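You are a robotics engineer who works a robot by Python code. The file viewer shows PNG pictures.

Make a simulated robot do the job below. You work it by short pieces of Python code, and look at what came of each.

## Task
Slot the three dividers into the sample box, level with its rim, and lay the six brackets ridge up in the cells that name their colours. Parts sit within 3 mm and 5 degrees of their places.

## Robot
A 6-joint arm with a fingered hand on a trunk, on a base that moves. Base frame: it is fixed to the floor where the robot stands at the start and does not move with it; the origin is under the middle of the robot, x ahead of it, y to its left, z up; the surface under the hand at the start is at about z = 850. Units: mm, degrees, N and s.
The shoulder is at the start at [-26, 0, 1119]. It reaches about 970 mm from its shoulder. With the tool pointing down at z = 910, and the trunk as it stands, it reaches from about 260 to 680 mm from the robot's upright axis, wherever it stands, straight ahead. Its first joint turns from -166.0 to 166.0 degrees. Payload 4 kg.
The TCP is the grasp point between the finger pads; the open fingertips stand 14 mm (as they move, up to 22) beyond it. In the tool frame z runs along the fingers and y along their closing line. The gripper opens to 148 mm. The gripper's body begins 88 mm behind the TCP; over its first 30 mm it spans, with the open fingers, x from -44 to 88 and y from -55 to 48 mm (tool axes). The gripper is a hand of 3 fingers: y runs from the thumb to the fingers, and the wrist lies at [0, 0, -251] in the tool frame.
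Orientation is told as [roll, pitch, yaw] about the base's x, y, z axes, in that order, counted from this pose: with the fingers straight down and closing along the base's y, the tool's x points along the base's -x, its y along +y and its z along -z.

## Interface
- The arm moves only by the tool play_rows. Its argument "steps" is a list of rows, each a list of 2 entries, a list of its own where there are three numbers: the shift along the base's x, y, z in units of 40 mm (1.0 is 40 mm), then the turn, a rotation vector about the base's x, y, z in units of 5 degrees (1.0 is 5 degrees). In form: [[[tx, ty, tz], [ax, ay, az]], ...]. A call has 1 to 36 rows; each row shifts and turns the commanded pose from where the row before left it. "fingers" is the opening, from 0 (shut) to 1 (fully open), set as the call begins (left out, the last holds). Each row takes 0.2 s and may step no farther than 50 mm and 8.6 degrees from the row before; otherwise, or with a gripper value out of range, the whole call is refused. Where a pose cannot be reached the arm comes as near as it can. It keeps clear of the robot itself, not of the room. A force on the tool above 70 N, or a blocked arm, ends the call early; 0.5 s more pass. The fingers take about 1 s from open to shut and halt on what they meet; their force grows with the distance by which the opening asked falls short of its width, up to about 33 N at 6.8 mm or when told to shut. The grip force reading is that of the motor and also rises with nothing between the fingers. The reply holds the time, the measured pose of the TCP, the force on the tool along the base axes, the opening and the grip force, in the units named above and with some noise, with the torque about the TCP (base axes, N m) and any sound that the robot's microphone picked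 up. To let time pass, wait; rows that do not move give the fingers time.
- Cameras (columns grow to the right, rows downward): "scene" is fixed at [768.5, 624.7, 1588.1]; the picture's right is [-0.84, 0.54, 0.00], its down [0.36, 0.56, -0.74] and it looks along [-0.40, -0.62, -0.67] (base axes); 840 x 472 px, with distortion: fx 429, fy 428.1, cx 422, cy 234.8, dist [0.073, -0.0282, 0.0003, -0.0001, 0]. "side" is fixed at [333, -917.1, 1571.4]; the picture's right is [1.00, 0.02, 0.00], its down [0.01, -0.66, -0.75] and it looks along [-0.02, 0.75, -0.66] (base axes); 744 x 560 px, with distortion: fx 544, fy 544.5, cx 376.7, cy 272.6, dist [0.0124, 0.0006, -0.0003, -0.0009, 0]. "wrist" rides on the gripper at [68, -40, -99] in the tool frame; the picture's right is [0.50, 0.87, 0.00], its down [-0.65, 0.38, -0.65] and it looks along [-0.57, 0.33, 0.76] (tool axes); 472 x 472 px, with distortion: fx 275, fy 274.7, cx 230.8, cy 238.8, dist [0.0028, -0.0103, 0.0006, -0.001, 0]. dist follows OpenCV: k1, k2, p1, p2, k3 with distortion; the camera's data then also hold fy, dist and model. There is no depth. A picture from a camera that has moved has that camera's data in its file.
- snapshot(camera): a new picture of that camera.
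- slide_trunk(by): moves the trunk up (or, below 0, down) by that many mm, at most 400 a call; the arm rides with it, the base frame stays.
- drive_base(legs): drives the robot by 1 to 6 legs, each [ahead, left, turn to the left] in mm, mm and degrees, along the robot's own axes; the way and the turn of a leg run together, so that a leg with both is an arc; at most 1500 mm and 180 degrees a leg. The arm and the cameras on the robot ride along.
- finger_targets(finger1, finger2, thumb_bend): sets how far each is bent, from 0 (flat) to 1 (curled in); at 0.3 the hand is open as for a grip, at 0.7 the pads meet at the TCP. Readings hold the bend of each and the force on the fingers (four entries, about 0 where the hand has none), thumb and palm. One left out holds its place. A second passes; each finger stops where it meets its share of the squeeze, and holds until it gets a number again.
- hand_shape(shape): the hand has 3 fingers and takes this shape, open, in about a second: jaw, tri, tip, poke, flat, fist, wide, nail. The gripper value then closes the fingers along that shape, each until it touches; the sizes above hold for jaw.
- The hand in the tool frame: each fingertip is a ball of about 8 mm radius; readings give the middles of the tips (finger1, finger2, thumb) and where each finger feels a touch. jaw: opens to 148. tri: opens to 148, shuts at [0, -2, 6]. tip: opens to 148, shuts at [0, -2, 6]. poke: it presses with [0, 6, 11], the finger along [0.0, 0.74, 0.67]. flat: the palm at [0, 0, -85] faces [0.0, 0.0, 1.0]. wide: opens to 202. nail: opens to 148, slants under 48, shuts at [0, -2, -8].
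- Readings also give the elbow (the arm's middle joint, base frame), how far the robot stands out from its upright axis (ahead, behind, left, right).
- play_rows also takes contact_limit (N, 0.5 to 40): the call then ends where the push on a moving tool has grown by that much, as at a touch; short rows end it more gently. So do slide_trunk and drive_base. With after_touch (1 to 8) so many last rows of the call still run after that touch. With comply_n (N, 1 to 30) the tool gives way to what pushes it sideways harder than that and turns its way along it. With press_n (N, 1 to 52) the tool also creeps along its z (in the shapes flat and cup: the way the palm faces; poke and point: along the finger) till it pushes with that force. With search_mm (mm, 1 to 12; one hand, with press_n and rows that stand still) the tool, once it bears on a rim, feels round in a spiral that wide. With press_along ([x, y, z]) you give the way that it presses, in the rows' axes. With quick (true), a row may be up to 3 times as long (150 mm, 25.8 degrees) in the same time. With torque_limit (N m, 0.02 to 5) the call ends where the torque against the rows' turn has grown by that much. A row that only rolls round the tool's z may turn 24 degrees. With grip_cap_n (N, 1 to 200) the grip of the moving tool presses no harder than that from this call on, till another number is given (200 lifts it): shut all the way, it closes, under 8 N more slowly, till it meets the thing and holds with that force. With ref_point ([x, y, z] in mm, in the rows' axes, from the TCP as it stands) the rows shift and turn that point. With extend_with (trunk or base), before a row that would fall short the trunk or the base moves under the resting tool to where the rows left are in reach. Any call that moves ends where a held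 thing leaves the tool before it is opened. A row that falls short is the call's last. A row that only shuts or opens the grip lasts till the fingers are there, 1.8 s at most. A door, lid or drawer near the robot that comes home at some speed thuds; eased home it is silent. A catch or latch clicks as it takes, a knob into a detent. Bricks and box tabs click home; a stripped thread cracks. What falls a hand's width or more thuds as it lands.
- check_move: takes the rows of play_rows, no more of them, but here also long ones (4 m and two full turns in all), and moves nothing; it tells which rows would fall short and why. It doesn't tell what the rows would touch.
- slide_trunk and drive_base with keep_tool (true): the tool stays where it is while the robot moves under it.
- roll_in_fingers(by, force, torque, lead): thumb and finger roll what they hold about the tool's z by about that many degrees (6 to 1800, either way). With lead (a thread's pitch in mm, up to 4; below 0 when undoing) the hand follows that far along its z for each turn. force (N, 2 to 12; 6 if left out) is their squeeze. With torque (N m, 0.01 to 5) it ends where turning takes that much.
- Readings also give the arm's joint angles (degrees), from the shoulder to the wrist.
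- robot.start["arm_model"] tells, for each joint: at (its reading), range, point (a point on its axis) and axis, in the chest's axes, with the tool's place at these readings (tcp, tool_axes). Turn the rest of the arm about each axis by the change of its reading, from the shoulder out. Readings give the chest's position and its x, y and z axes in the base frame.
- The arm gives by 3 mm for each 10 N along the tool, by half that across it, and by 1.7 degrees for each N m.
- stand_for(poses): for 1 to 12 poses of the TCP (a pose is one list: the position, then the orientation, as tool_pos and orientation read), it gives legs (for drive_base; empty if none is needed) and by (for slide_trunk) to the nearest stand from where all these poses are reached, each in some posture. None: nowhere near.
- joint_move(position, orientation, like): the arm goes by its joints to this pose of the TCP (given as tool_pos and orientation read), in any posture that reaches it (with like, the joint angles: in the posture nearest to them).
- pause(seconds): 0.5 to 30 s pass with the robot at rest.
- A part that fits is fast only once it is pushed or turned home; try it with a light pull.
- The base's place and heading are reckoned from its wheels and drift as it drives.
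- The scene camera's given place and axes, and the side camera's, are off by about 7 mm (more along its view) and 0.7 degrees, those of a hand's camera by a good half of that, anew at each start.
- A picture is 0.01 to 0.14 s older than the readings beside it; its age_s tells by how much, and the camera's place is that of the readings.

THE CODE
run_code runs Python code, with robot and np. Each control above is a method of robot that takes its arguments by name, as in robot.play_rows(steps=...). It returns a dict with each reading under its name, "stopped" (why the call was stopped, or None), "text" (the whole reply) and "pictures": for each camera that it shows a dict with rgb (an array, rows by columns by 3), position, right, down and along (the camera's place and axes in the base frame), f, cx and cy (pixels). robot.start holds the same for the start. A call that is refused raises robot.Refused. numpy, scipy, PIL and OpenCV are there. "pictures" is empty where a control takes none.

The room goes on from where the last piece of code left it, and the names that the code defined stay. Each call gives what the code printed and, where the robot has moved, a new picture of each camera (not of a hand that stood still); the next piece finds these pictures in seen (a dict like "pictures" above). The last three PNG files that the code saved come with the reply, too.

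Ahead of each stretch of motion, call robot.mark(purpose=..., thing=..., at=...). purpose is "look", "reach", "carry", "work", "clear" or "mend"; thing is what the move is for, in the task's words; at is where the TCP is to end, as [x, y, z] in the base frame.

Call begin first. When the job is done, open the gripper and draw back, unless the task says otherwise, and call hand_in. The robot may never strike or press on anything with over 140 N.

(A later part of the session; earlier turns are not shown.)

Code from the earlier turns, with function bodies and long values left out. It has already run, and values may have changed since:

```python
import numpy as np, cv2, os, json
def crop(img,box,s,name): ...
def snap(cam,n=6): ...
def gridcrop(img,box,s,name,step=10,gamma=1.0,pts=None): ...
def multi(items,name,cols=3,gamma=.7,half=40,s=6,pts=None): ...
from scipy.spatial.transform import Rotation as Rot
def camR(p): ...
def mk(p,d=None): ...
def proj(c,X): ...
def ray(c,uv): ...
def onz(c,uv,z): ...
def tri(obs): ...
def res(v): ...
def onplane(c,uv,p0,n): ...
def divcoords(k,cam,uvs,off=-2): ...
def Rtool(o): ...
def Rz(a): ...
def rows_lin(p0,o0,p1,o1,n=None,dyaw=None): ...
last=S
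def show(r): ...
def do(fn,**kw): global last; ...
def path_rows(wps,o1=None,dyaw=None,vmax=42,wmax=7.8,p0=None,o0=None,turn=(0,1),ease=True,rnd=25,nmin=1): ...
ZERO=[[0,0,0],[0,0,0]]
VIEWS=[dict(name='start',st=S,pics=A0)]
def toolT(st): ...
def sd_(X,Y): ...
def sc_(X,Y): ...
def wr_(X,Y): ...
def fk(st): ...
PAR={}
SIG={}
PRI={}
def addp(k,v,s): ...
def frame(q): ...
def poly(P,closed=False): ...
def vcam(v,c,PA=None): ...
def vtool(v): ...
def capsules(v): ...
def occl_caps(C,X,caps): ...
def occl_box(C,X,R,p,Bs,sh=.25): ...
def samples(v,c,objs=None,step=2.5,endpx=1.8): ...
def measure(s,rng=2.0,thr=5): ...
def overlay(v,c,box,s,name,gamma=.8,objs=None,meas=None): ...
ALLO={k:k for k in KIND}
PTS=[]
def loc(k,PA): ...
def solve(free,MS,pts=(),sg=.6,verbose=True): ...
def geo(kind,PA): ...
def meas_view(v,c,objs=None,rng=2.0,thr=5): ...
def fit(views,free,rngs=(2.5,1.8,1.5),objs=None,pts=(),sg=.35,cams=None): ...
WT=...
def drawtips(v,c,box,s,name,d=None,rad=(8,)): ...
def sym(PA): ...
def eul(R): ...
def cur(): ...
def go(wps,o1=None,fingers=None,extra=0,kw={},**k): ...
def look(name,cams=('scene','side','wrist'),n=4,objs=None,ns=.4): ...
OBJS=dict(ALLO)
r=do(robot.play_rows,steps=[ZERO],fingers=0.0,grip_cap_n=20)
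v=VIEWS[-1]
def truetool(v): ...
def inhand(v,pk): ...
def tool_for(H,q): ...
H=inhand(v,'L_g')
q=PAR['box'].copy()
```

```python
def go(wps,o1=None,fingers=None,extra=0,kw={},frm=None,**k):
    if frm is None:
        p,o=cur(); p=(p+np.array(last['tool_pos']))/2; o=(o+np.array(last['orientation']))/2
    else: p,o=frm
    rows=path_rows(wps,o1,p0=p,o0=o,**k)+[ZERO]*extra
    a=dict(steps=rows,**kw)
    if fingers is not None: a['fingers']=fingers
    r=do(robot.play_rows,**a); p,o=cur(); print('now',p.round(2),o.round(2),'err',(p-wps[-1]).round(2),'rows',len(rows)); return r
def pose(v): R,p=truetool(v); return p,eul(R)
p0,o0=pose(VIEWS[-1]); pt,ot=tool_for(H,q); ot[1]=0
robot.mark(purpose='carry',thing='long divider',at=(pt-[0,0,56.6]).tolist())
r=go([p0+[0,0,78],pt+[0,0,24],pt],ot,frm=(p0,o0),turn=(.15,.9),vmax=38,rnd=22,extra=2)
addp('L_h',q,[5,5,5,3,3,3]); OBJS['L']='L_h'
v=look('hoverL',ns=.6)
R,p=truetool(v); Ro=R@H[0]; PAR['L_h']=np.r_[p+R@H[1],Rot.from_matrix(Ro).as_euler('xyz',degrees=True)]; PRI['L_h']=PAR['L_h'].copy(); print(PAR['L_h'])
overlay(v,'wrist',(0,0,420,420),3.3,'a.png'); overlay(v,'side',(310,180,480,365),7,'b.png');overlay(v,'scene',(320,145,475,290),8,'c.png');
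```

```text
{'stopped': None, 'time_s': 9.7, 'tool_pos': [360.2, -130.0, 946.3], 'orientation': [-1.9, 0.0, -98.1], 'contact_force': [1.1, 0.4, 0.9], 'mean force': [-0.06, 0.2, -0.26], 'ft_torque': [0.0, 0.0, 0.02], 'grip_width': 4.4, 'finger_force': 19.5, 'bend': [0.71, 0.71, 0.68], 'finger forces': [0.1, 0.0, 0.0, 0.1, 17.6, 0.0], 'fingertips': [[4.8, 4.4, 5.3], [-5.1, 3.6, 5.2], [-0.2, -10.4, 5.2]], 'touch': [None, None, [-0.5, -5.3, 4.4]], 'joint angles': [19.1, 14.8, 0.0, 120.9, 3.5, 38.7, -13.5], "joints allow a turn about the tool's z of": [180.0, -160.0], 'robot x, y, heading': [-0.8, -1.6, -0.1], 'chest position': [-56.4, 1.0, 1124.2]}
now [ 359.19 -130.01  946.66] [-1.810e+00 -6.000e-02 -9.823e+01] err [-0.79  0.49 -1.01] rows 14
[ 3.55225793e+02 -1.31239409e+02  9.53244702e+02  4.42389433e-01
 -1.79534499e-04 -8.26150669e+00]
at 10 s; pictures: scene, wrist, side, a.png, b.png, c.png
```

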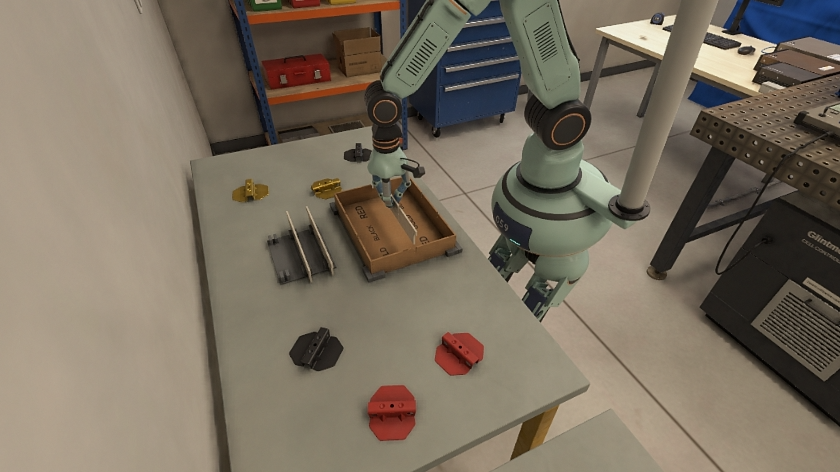

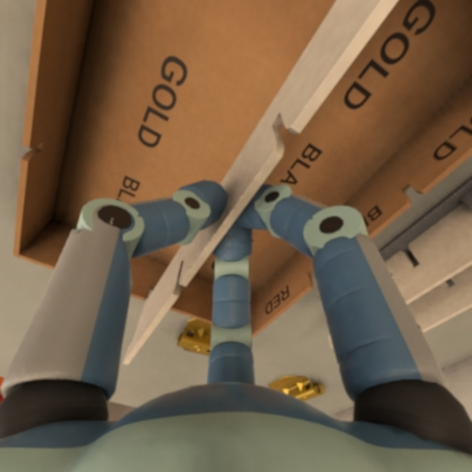

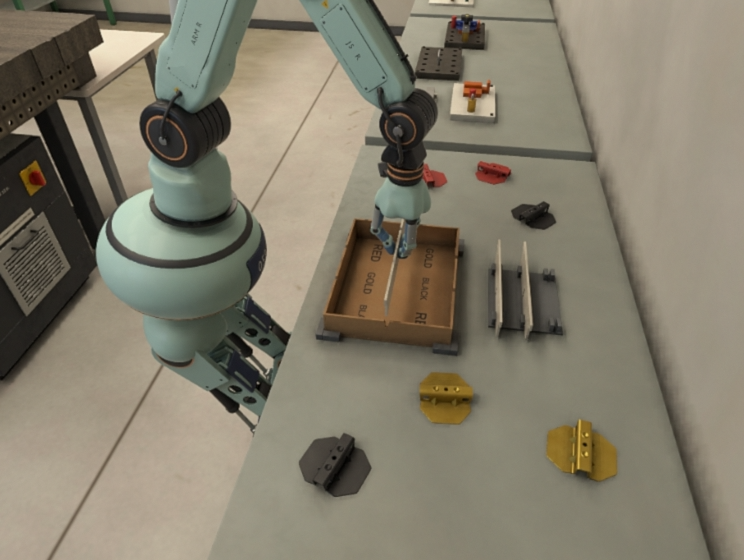

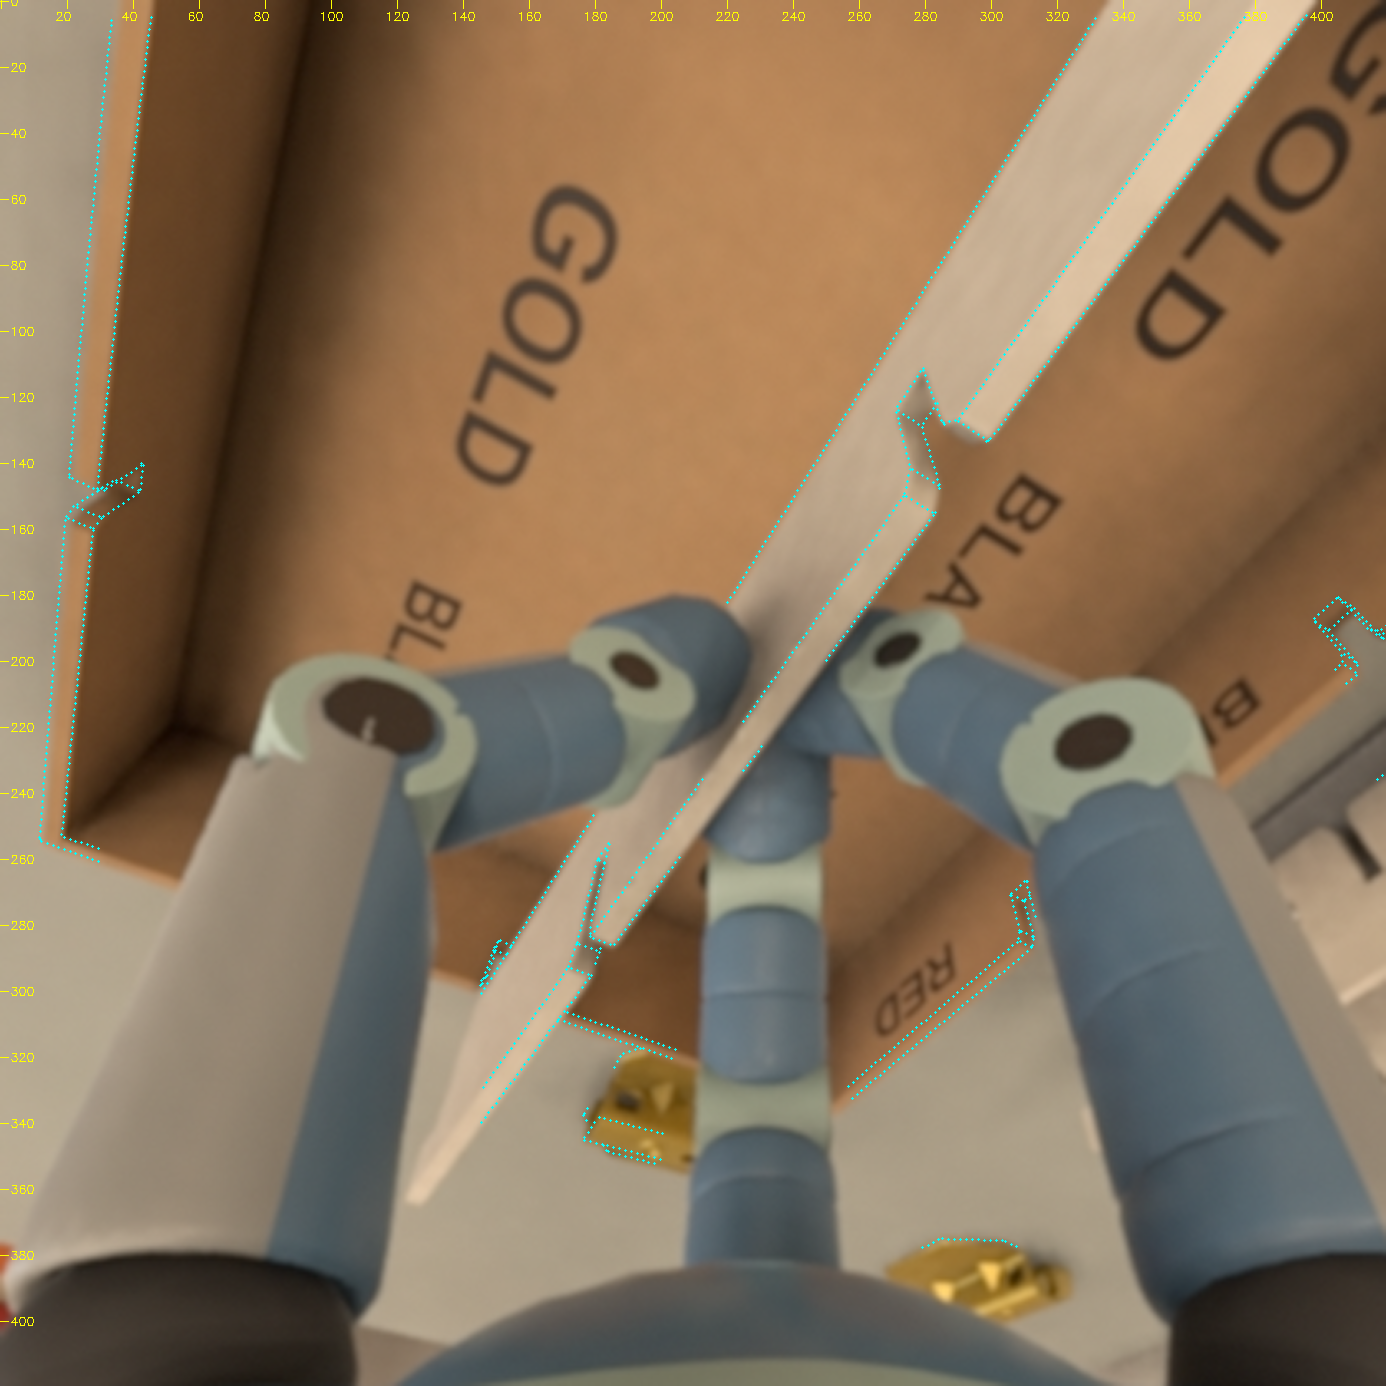

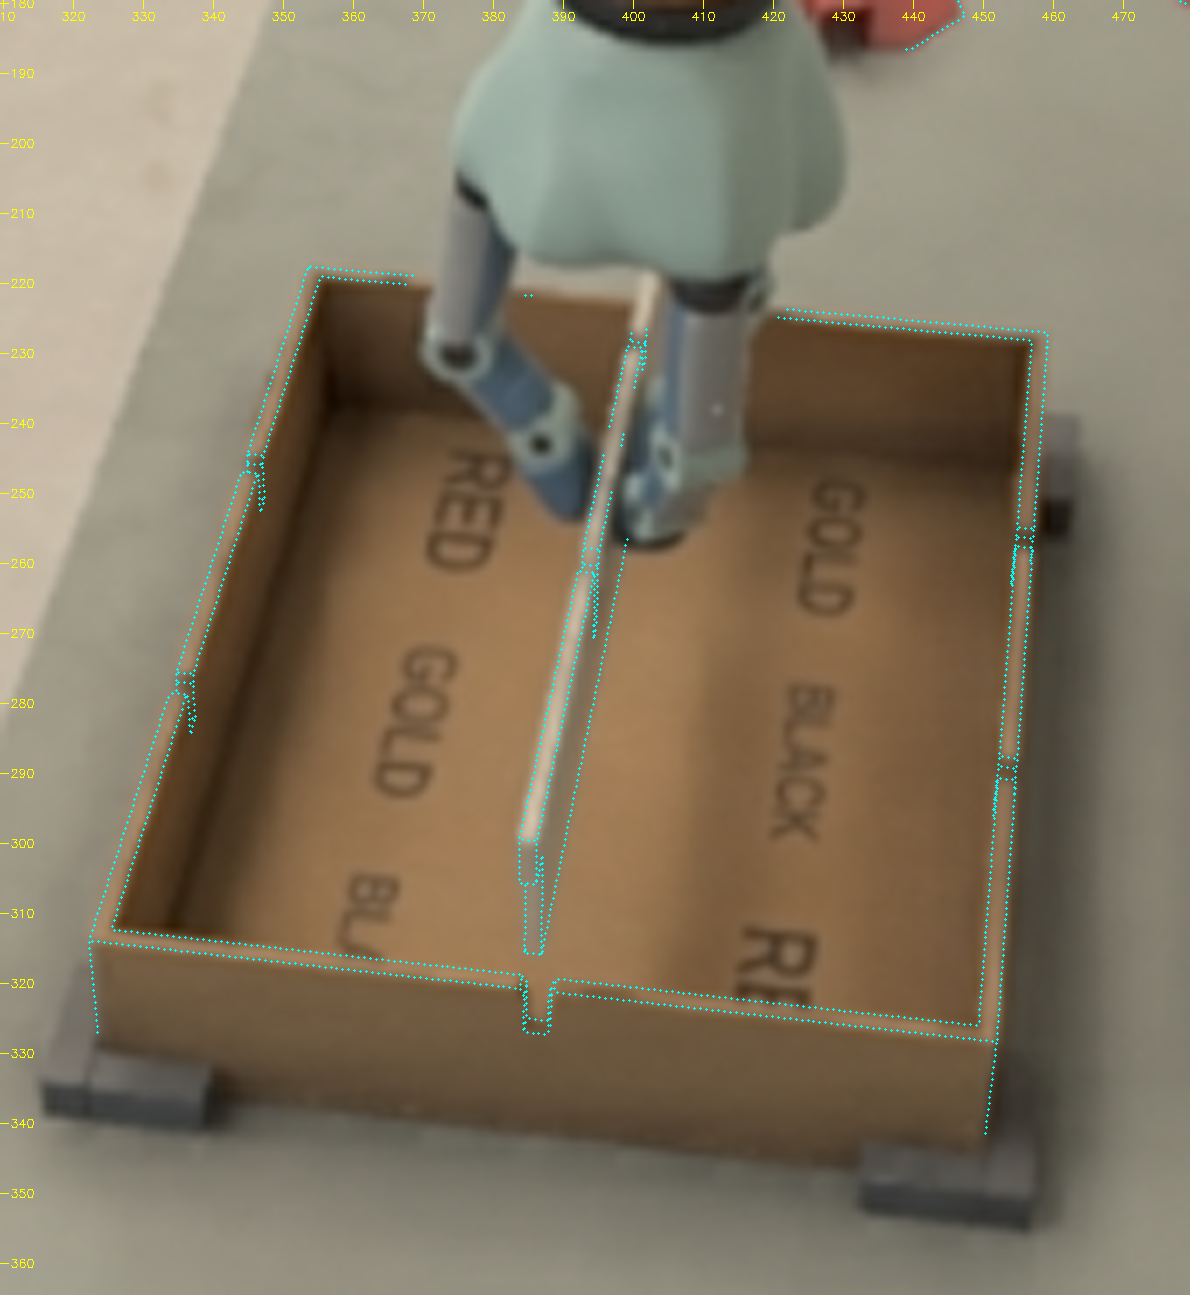

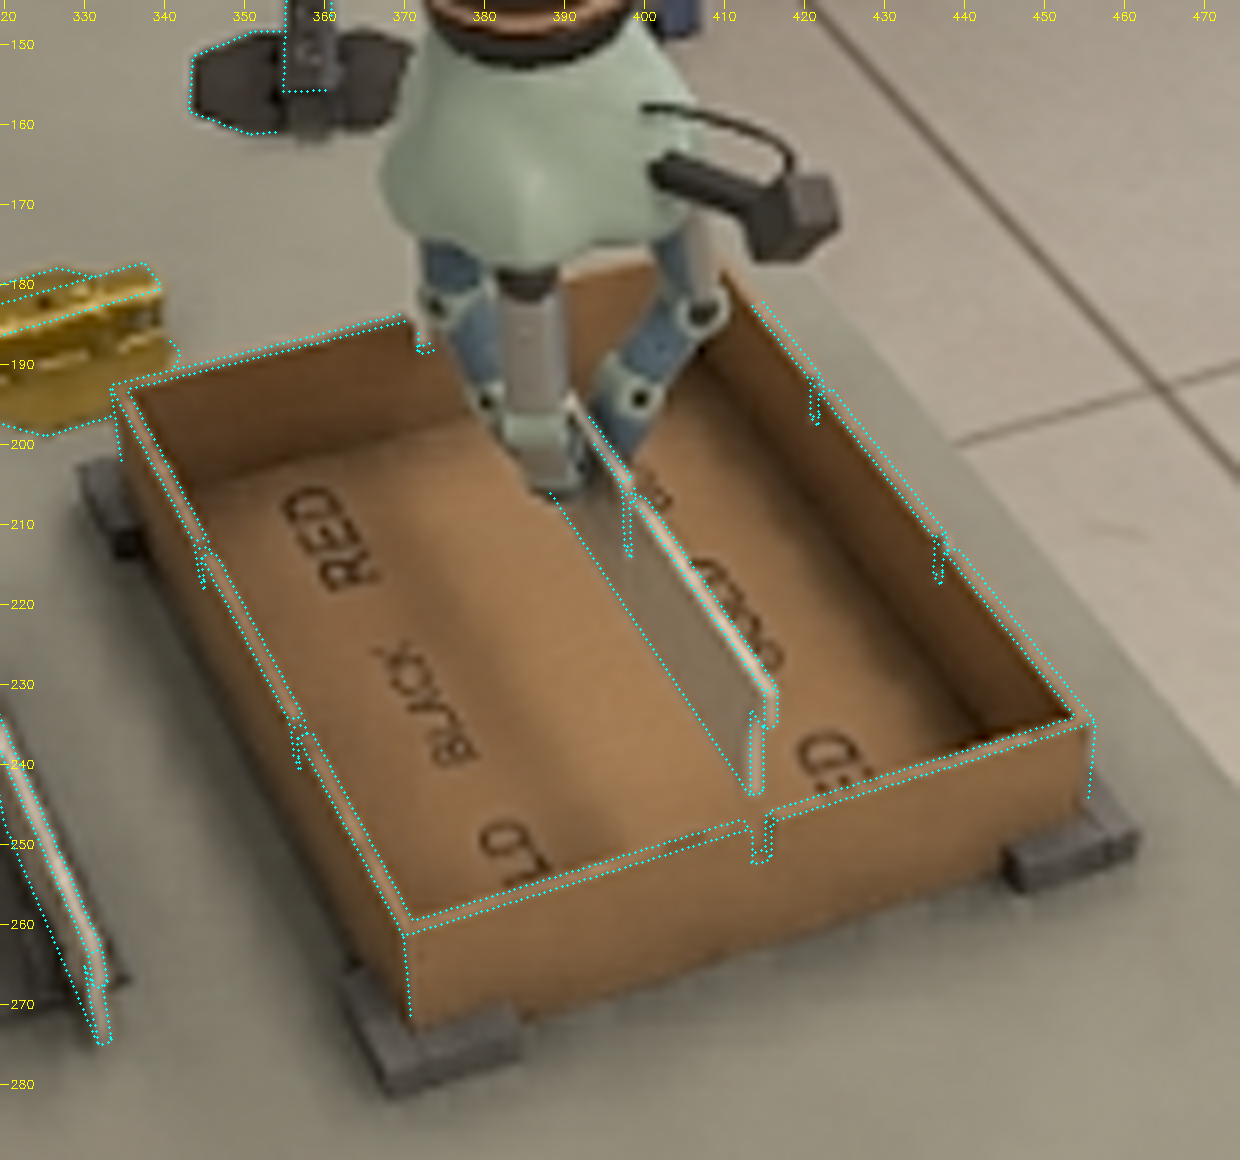

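```python
def capsules(v):
    st=v['st']; R,p=truetool(v); caps=[]
    for tip,ang in zip(st['fingertips'],(30,150,-90)):
        e=np.array([np.cos(np.radians(ang)),np.sin(np.radians(ang)),0]); tip=np.array(tip); r=tip@e
        base=e*33+[0,0,-92]; kn=e*np.interp(r,[8,22,82],[44,53,72])+[0,0,np.interp(r,[8,22,82],[-34,-36,-46])]
        caps+=[(base,kn,12),(kn,tip+e*4+[0,0,-1],11.8)]
    caps+=[(np.array([0,0,-125.]),np.array([0,0,-124.]),46),(np.array([0,0,-140.]),np.array([0,0,-250.]),48)]
    caps=[(R@a+p,R@b+p,r) for a,b,r in caps]
    big=[(R@np.array([75,-43,-108.])+p,R@np.array([0,0,-130.])+p,22),(R@np.array([0,0,-115.])+p,R@np.array([0,0,-130.])+p,55)]
    pts=fk(st)[2]; big+=[(pts[5],pts[3],68),(pts[3],pts[1],68)]
    return caps,big
def rel(pk,ref='box'):
    Rb,pb=frame(PAR[ref]); Ro,po=frame(PAR[pk]); return (Rb.T@(po-pb)).round(2),Rot.from_matrix(Rb.T@Ro).as_euler('xyz',degrees=True).round(2)
v=VIEWS[-1]
fit([v],['n_hoverL','L_h'],rngs=(4,2.5)); print(rel('L_h'))
MS=fit(VIEWS,list(PAR),rngs=(1.5,),pts=PTS); print(rel('L_h'))
H2=inhand(v,'L_h'); print(H2[0].round(4),H2[1].round(2))
overlay(v,'wrist',(0,0,472,420),3,'a.png');
```

```text
n_hoverL [-0.45, -0.79, 0.44, 0.05, 0.02, -0.08] +- [0.17, 0.13, 0.07, 0.03, 0.03, 0.02]
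L_h [354.84, -131.31, 952.27, 0.14, -0.28, -8.33] +- [0.08, 0.13, 0.18, 0.11, 0.09, 0.04]
{('hoverL', 'scene'): (652, 0.11), ('hoverL', 'side'): (905, 0.15), ('hoverL', 'wrist'): (1057, 0.17)}
(array([-1.24,  0.23, 54.6 ]), array([ 0.13, -0.28, -0.4 ]))
cam_scene [0.55, 2.81, 2.82, -0.48, -0.7, 0.46] +- [1.69, 1.42, 1.93, 0.04, 0.07, 0.06]
cam_side [0.74, 3.81, 9.75, -0.21, -0.02, -0.26] +- [1.07, 1.27, 1.63, 0.03, 0.07, 0.06]
cam_wrist [0.01, 2.18, -0.49, -0.15, -0.19, 0.11] +- [0.21, 1.14, 1.29, 0.04, 0.07, 0.07]
bd [110.18, 143.28, 4.07, 47.11, 3.26, 14.15, 1.51, 2.54] +- [0.18, 0.26, 0.06, 0.1, 0.15, 0.18, 0.2, 1.15]
dd [148.44, 138.6, 115.31, 104.73, 13.9, 47.46, 4.05, 2.8, 1.76, 4.09] +- [0.42, 0.45, 0.3, 0.31, 0.36, 0.15, 0.02, 0.03, 0.05, 0.27]
kd [41.19, 48.73, 21.13, 24.57, 9.23, 19.53] +- [0.09, 0.08, 0.11, 0.28, 0.06, 0.1]
box [356.43, -131.81, 897.91, 0.01, -0.0, -7.96] +- [0.58, 0.52, 1.59, 0.02, 0.02, 0.08]
L [644.05, -172.5, 898.79, 0.0, -0.03, -7.94] +- [0.4, 0.6, 1.59, 0.03, 0.11, 0.08]
M [594.39, -165.47, 898.82, -0.0, -0.19, -7.98] +- [0.4, 0.6, 1.59, 0.03, 0.07, 0.09]
N [544.84, -158.61, 898.75, -0.0, -0.02, -7.95] +- [0.43, 0.55, 1.59, 0.03, 0.09, 0.09]
K1 [264.3, -508.08, 846.37, -0.0, 0.01, -27.44] +- [0.62, 0.56, 1.61, 0.03, 0.03, 0.16]
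G1 [430.23, -388.69, 846.34, 0.0, 0.0, 87.42] +- [0.45, 0.43, 1.61, 0.03, 0.03, 0.24]
G2 [620.42, -481.8, 846.36, -0.01, 0.01, -16.15] +- [0.49, 0.54, 1.61, 0.03, 0.03, 0.19]
K2 [668.4, 109.54, 846.41, -0.01, -0.0, -50.01] +- [0.65, 0.97, 1.61, 0.03, 0.03, 0.27]
R1 [604.7, 296.43, 846.33, -0.0, 0.0, 59.86] +- [0.88, 1.16, 1.61, 0.03, 0.03, 0.25]
R2 [434.62, 266.26, 846.37, 0.0, -0.0, 9.61] +- [0.93, 1.05, 1.61, 0.03, 0.03, 0.32]
n_start [0.14, 0.03, -0.14, -0.12, 0.04, -0.0] +- [0.52, 0.46, 0.5, 0.05, 0.05, 0.05]
n_preL [0.73, -0.25, -0.27, -0.05, -0.04, -0.01] +- [0.34, 0.33, 0.32, 0.05, 0.05, 0.05]
kd2 [39.83, 39.17] +- [0.2, 0.23]
n_atL [0.19, 0.64, -0.19, 0.03, -0.04, 0.07] +- [0.33, 0.31, 0.33, 0.05, 0.05, 0.05]
n_gripL [-0.59, 0.02, 0.25, 0.15, -0.01, -0.01] +- [0.34, 0.35, 0.35, 0.05, 0.05, 0.06]
L_g [643.1, -172.46, 900.7, 0.74, -1.96, -7.85] +- [0.42, 0.62, 1.6, 0.25, 0.15, 0.12]
L_h [355.19, -131.55, 952.6, 0.16, -0.17, -8.33] +- [0.57, 0.54, 1.59, 0.13, 0.1, 0.09]
n_hoverL [-0.23, -0.29, 0.33, -0.03, 0.03, -0.03] +- [0.44, 0.36, 0.34, 0.05, 0.05, 0.05]
{('start', 'scene'): (692, 0.12), ('start', 'side'): (978, 0.15), ('start', 'wrist'): (783, 0.2), ('preL', 'wrist'): (865, 0.12), ('atL', 'wrist'): (795, 0.11), ('gripL', 'wrist'): (763, 0.08), ('hoverL', 'scene'): (666, 0.12), ('hoverL', 'side'): (902, 0.14), ('hoverL', 'wrist'): (1039, 0.12)}
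(array([-1.26,  0.09, 54.7 ]), array([ 0.15, -0.17, -0.37]))
[[-0.0011  1.     -0.0035]
 [ 0.9994  0.001  -0.0349]
 [-0.0349 -0.0035 -0.9994]] [-2.   -3.66 -6.29]
at 10 s; pictures: a.png
```

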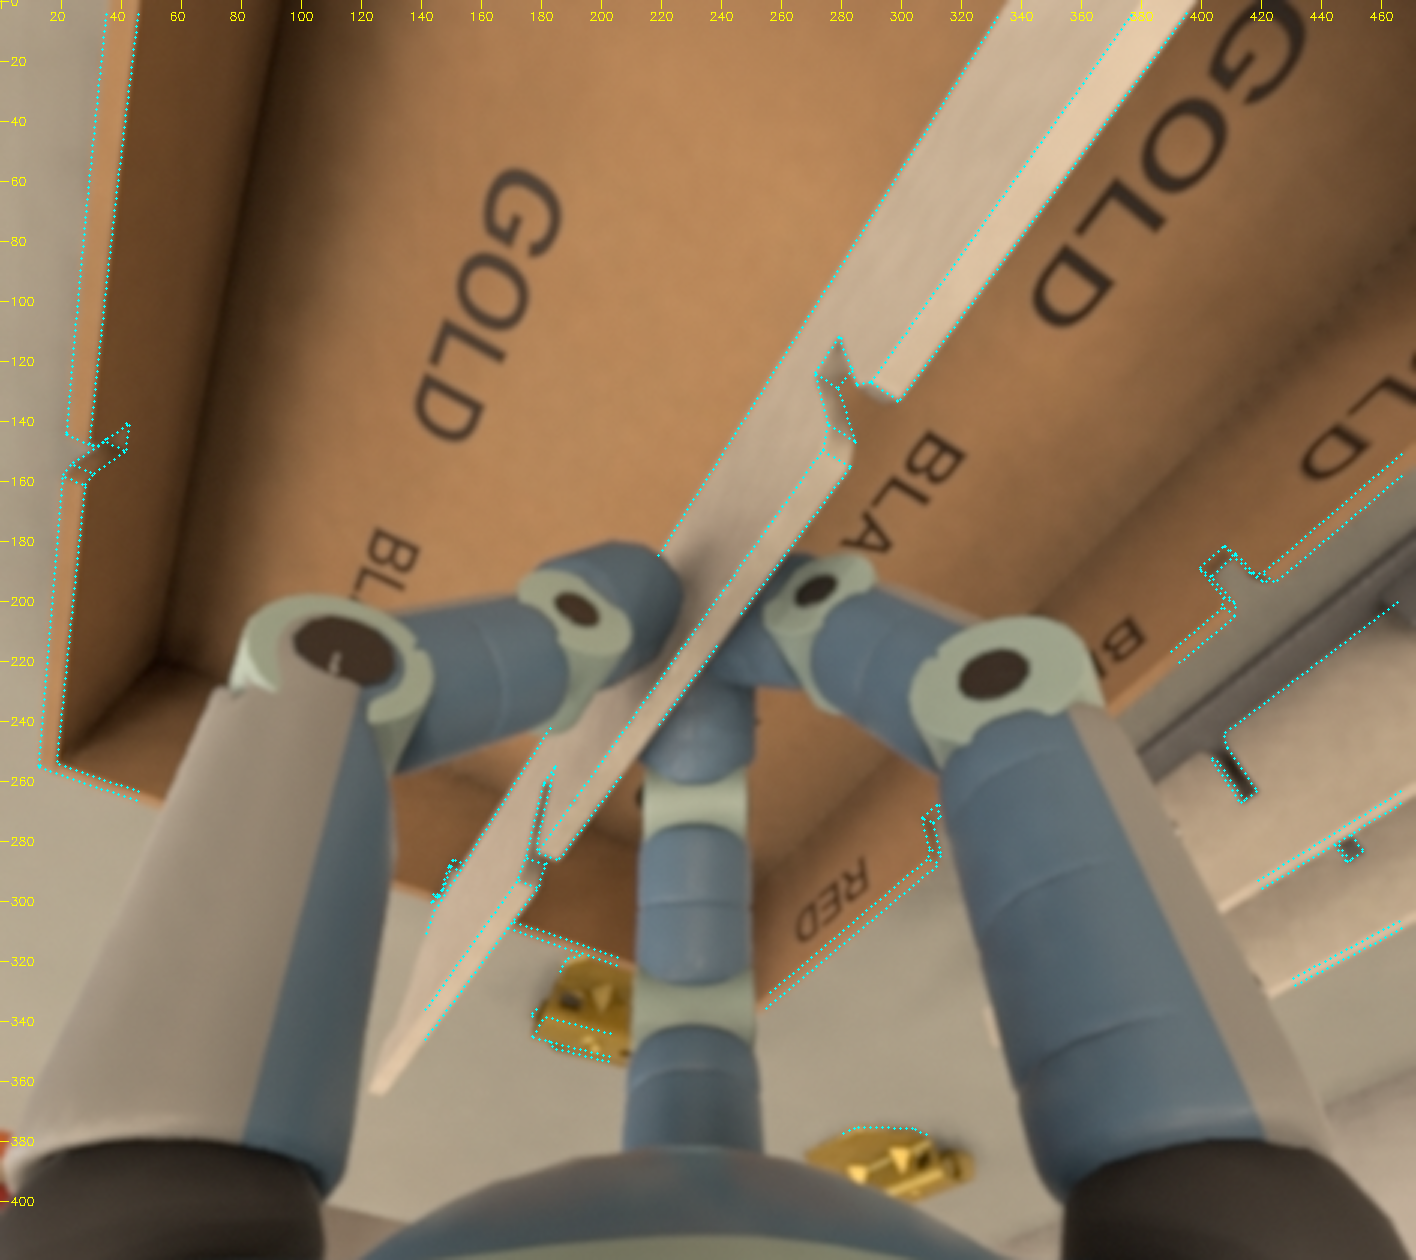

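```python
def steps_of(segs):
    rows=[]
    for d,rv,n in segs: rows+=[[(np.array(d,float)/n/40).tolist(),(np.array(rv,float)/n/5).tolist()]]*n
    return rows
def corr(v,pk,goal):
    Hh=inhand(v,pk); R,p=truetool(v); pt,ot=tool_for(Hh,goal)
    return pt-p,Rot.from_matrix(Rtool(ot)@R.T).as_rotvec(degrees=True)
def inbox(x,y,z,yaw=0):
    R,p=frame(PAR['box']); return np.r_[p+Rz(PAR['box'][5])@np.array([x,y,z]),0,0,PAR['box'][5]+yaw]
def track(name,obj,Hh,rngs=(4,2.5,1.5),cams=('scene','side','wrist'),n=4,others=None):
    pk=obj+'_'+name; addp(pk,np.zeros(6),[5,5,5,3,3,3]); OBJS[obj]=pk
    v=look(name,cams,n=n,ns=.6)
    def init():
        R,p=truetool(v); PAR[pk]=np.r_[p+R@Hh[1],Rot.from_matrix(R@Hh[0]).as_euler('xyz',degrees=True)]; PRI[pk]=PAR[pk].copy()
    init(); fit([v],['n_'+name],rngs=(5,3,2),objs=others or [k for k in v['objs'] if k!=obj],cams=['wrist']); init()
    fit([v],['n_'+name,pk],rngs=rngs); print('rel',rel(pk)); Hn=inhand(v,pk); print('in hand',Hn[1].round(2),Rot.from_matrix(Hn[0]@Hh[0].T).as_rotvec(degrees=True).round(2))
    return v,pk,Hn
d,rv=corr(v,'L_h',inbox(0,0,18.5)); print(d,rv)
r=do(robot.play_rows,steps=steps_of([([d[0],d[1],-4],rv,1),([0,0,d[2]+4],[0,0,0],7)]),contact_limit=3)
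v,pk,H3=track('L2','L',H2)
overlay(v,'wrist',(0,0,472,420),3,'a.png');
```

```text
[  1.21361122  -0.24865787 -36.21149126] [-0.13607209  0.19021927  0.36873777]
{'stopped': None, 'time_s': 11.8, 'tool_pos': [361.8, -130.4, 910.3], 'orientation': [-2.2, -0.5, -97.7], 'contact_force': [0.0, 0.4, 0.6], 'ft_torque': [0.0, 0.0, -0.01], 'grip_width': 4.4, 'finger_force': 19.7, 'bend': [0.71, 0.71, 0.68], 'finger forces': [0.0, 0.1, 0.1, 0.0, 17.5, 0.0], 'fingertips': [[4.8, 4.4, 5.3], [-5.1, 3.6, 5.2], [-0.2, -10.4, 5.2]], 'touch': [None, None, [0.3, -5.1, 4.8]], 'joint angles': [18.5, 19.6, 0.0, 121.2, 2.9, 33.6, -13.1], "joints allow a turn about the tool's z of": [180.0, -160.0], 'robot x, y, heading': [-0.8, -1.6, -0.1], 'chest position': [-56.3, 1.0, 1124.2]}
n_L2 [-1.14, -0.68, -0.26, -0.01, -0.07, -0.04] +- [0.2, 0.15, 0.22, 0.04, 0.04, 0.03]
{('L2', 'wrist'): (308, 0.33)}
n_L2 [-1.07, -0.64, -0.04, 0.0, -0.08, -0.02] +- [0.19, 0.14, 0.15, 0.03, 0.04, 0.03]
L_L2 [357.94, -132.26, 916.23, -0.41, 0.16, -7.83] +- [0.1, 0.16, 0.17, 0.12, 0.09, 0.05]
{('L2', 'scene'): (647, 0.12), ('L2', 'side'): (896, 0.15), ('L2', 'wrist'): (775, 0.18)}
rel (array([ 1.56, -0.23, 18.32]), array([-0.42,  0.17,  0.13]))
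in hand [-2.07 -3.55 -6.18] [ 0.1  -0.18  0.04]
at 12 s; pictures: scene, wrist, side, a.png
```

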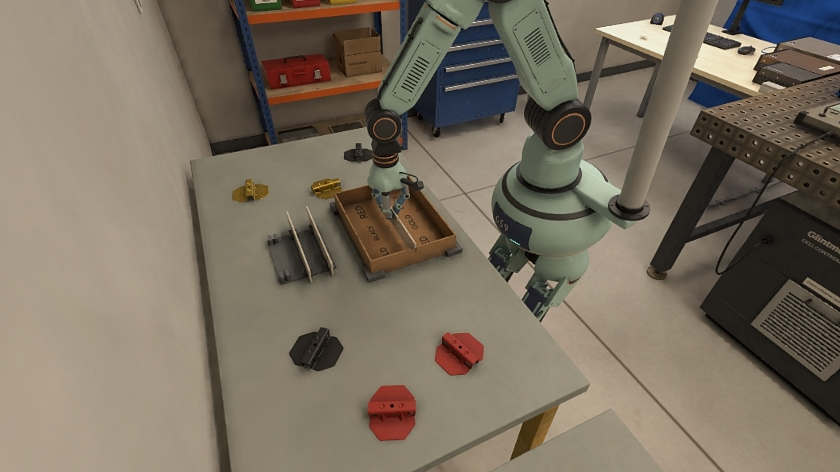

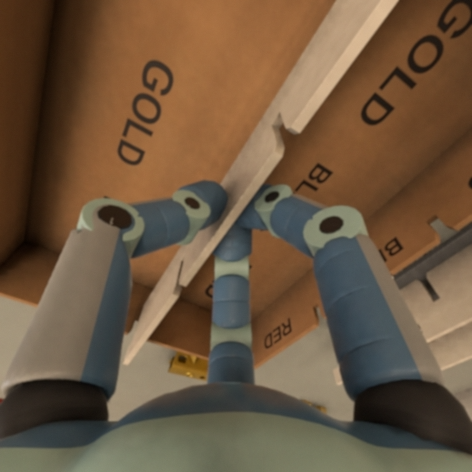

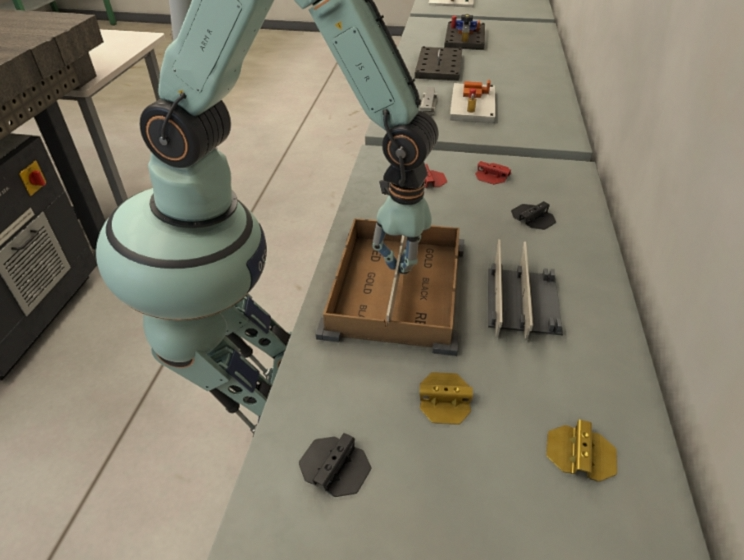

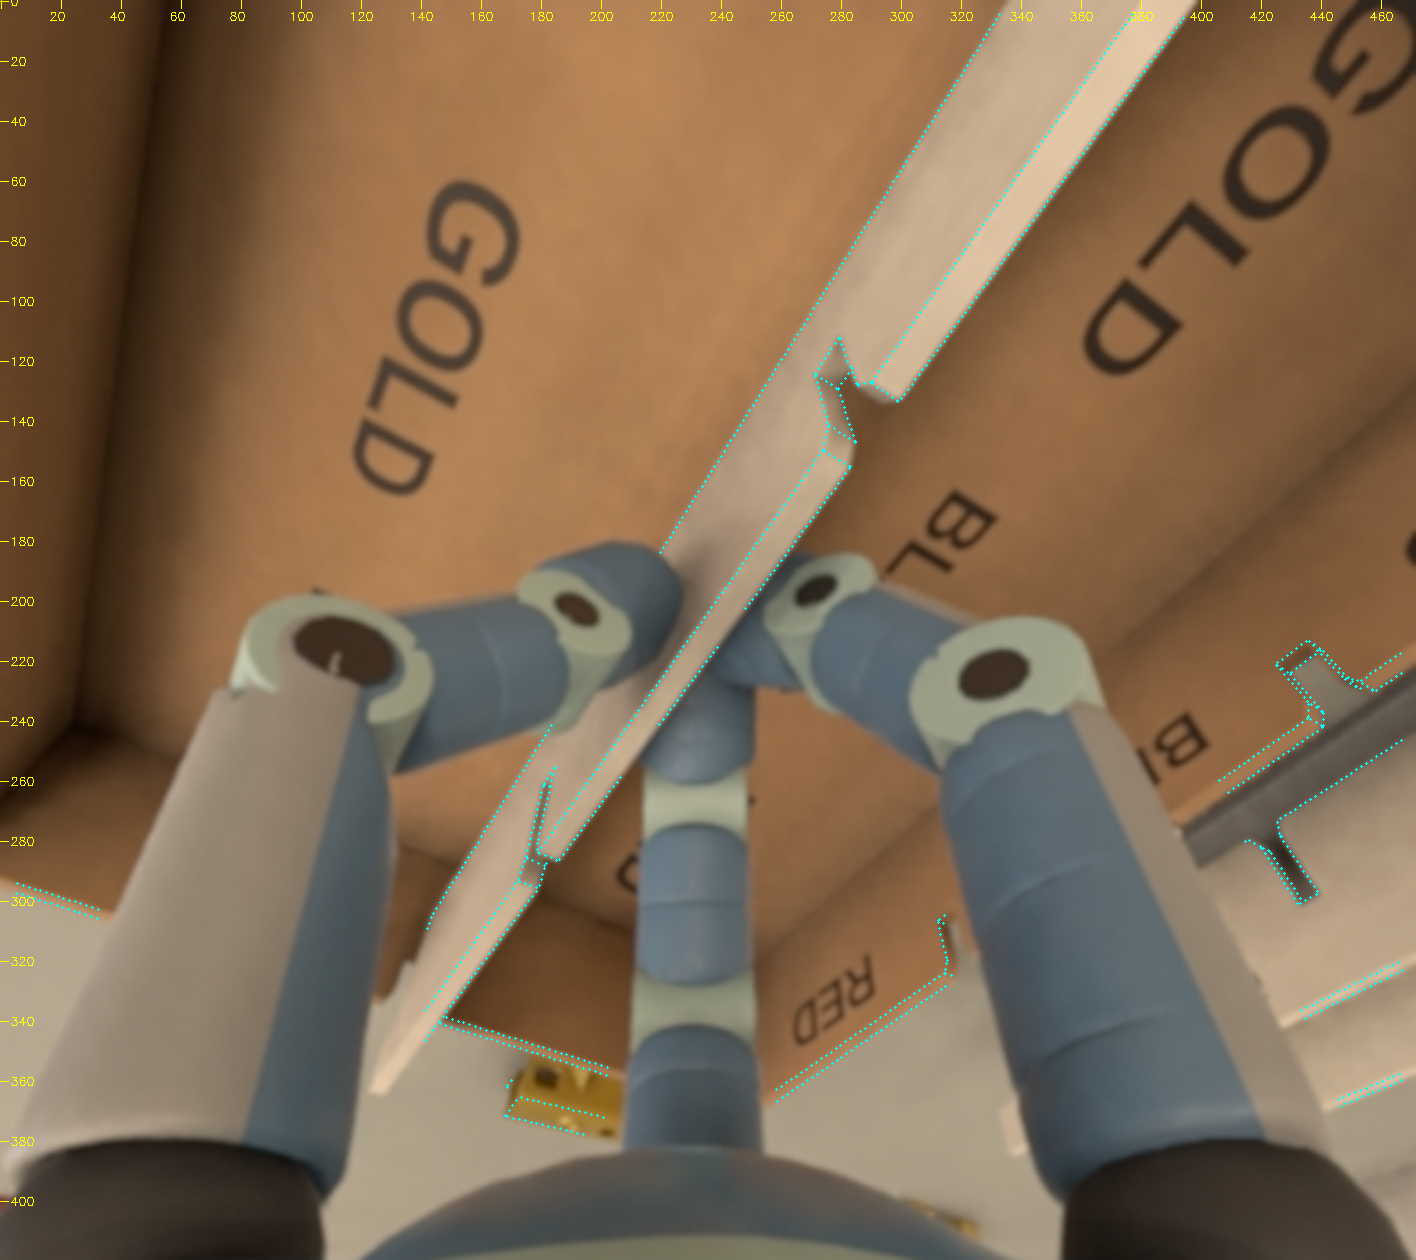

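```python
d,rv=corr(v,pk,inbox(0,0,-1.5)); print(d,rv)
r=do(robot.play_rows,steps=steps_of([([d[0],d[1],-2],rv*[.6,.6,.8],1),([0,0,d[2]+2],[0,0,0],5)]),contact_limit=5)
print(r['text'][:200])
v,pk,H4=track('L3','L',H3)
overlay(v,'wrist',(0,0,472,420),3,'a.png');gridcrop(v['pics']['side']['rgb'],(310,200,480,365),7,'b.png',gamma=.8);
```

```text
[ -1.47915784   0.4824985  -19.79277166] [ 0.38393092 -0.21888203 -0.13162159]
{'stopped': None, 'time_s': 13.3, 'tool_pos': [359.9, -130.2, 890.9], 'orientation': [-1.8, 0.0, -97.7], 'contact_force': [0.2, 0.6, 1.6], 'ft_torque': [0.0, 0.05, -0.02], 'grip_width': 4.4, 'finger_force': 20.0, 'bend': [0.71, 0.71, 0.68], 'finger forces': [0.1, 0.0, 0.0, 0.0, 18.1, 0.1], 'fingertips': [[4.8, 4.4, 5.3], [-5.1, 3.6, 5.2], [-0.2, -10.4, 5.2]], 'touch': [None, None, [-0.2, -4.2, 4.4]], 'joint angles': [18.7, 21.9, 0.0, 121.9, 4.2, 30.6, -14.5], "joints allow a turn about the tool's z of": [180.0, -160.0], 'robot x, y, heading': [-0.8, -1.6, -0.1], 'chest position': [-56.2, 1.0, 1124.3]}
time_s: 13.3
tool_pos: [359.9, -130.2, 890.9]
orientation: [-1.8, 0.0, -97.7]
contact_force: [0.2, 0.6, 1.6]
ft_torque: [0.0, 0.05, -0.02]
grip_width: 4.4
finger_force: 20.0
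shape: jaw
bend: [0.71, 0.
n_L3 [0.63, -0.43, 0.62, -0.06, 0.02, 0.02] +- [0.27, 0.18, 0.26, 0.05, 0.05, 0.04]
{('L3', 'wrist'): (209, 0.18)}
n_L3 [0.39, -0.42, 0.37, -0.1, 0.0, -0.0] +- [0.22, 0.17, 0.15, 0.04, 0.05, 0.03]
L_L3 [356.1, -131.66, 897.82, 0.15, 0.02, -7.89] +- [0.11, 0.17, 0.16, 0.12, 0.09, 0.05]
{('L3', 'scene'): (639, 0.13), ('L3', 'side'): (885, 0.16), ('L3', 'wrist'): (681, 0.14)}
rel (array([-0.35,  0.1 , -0.09]), array([0.14, 0.03, 0.07]))
in hand [-1.96 -3.65 -6.48] [0.03 0.08 0.01]
at 13 s; pictures: scene, wrist, side, a.png, b.png
```

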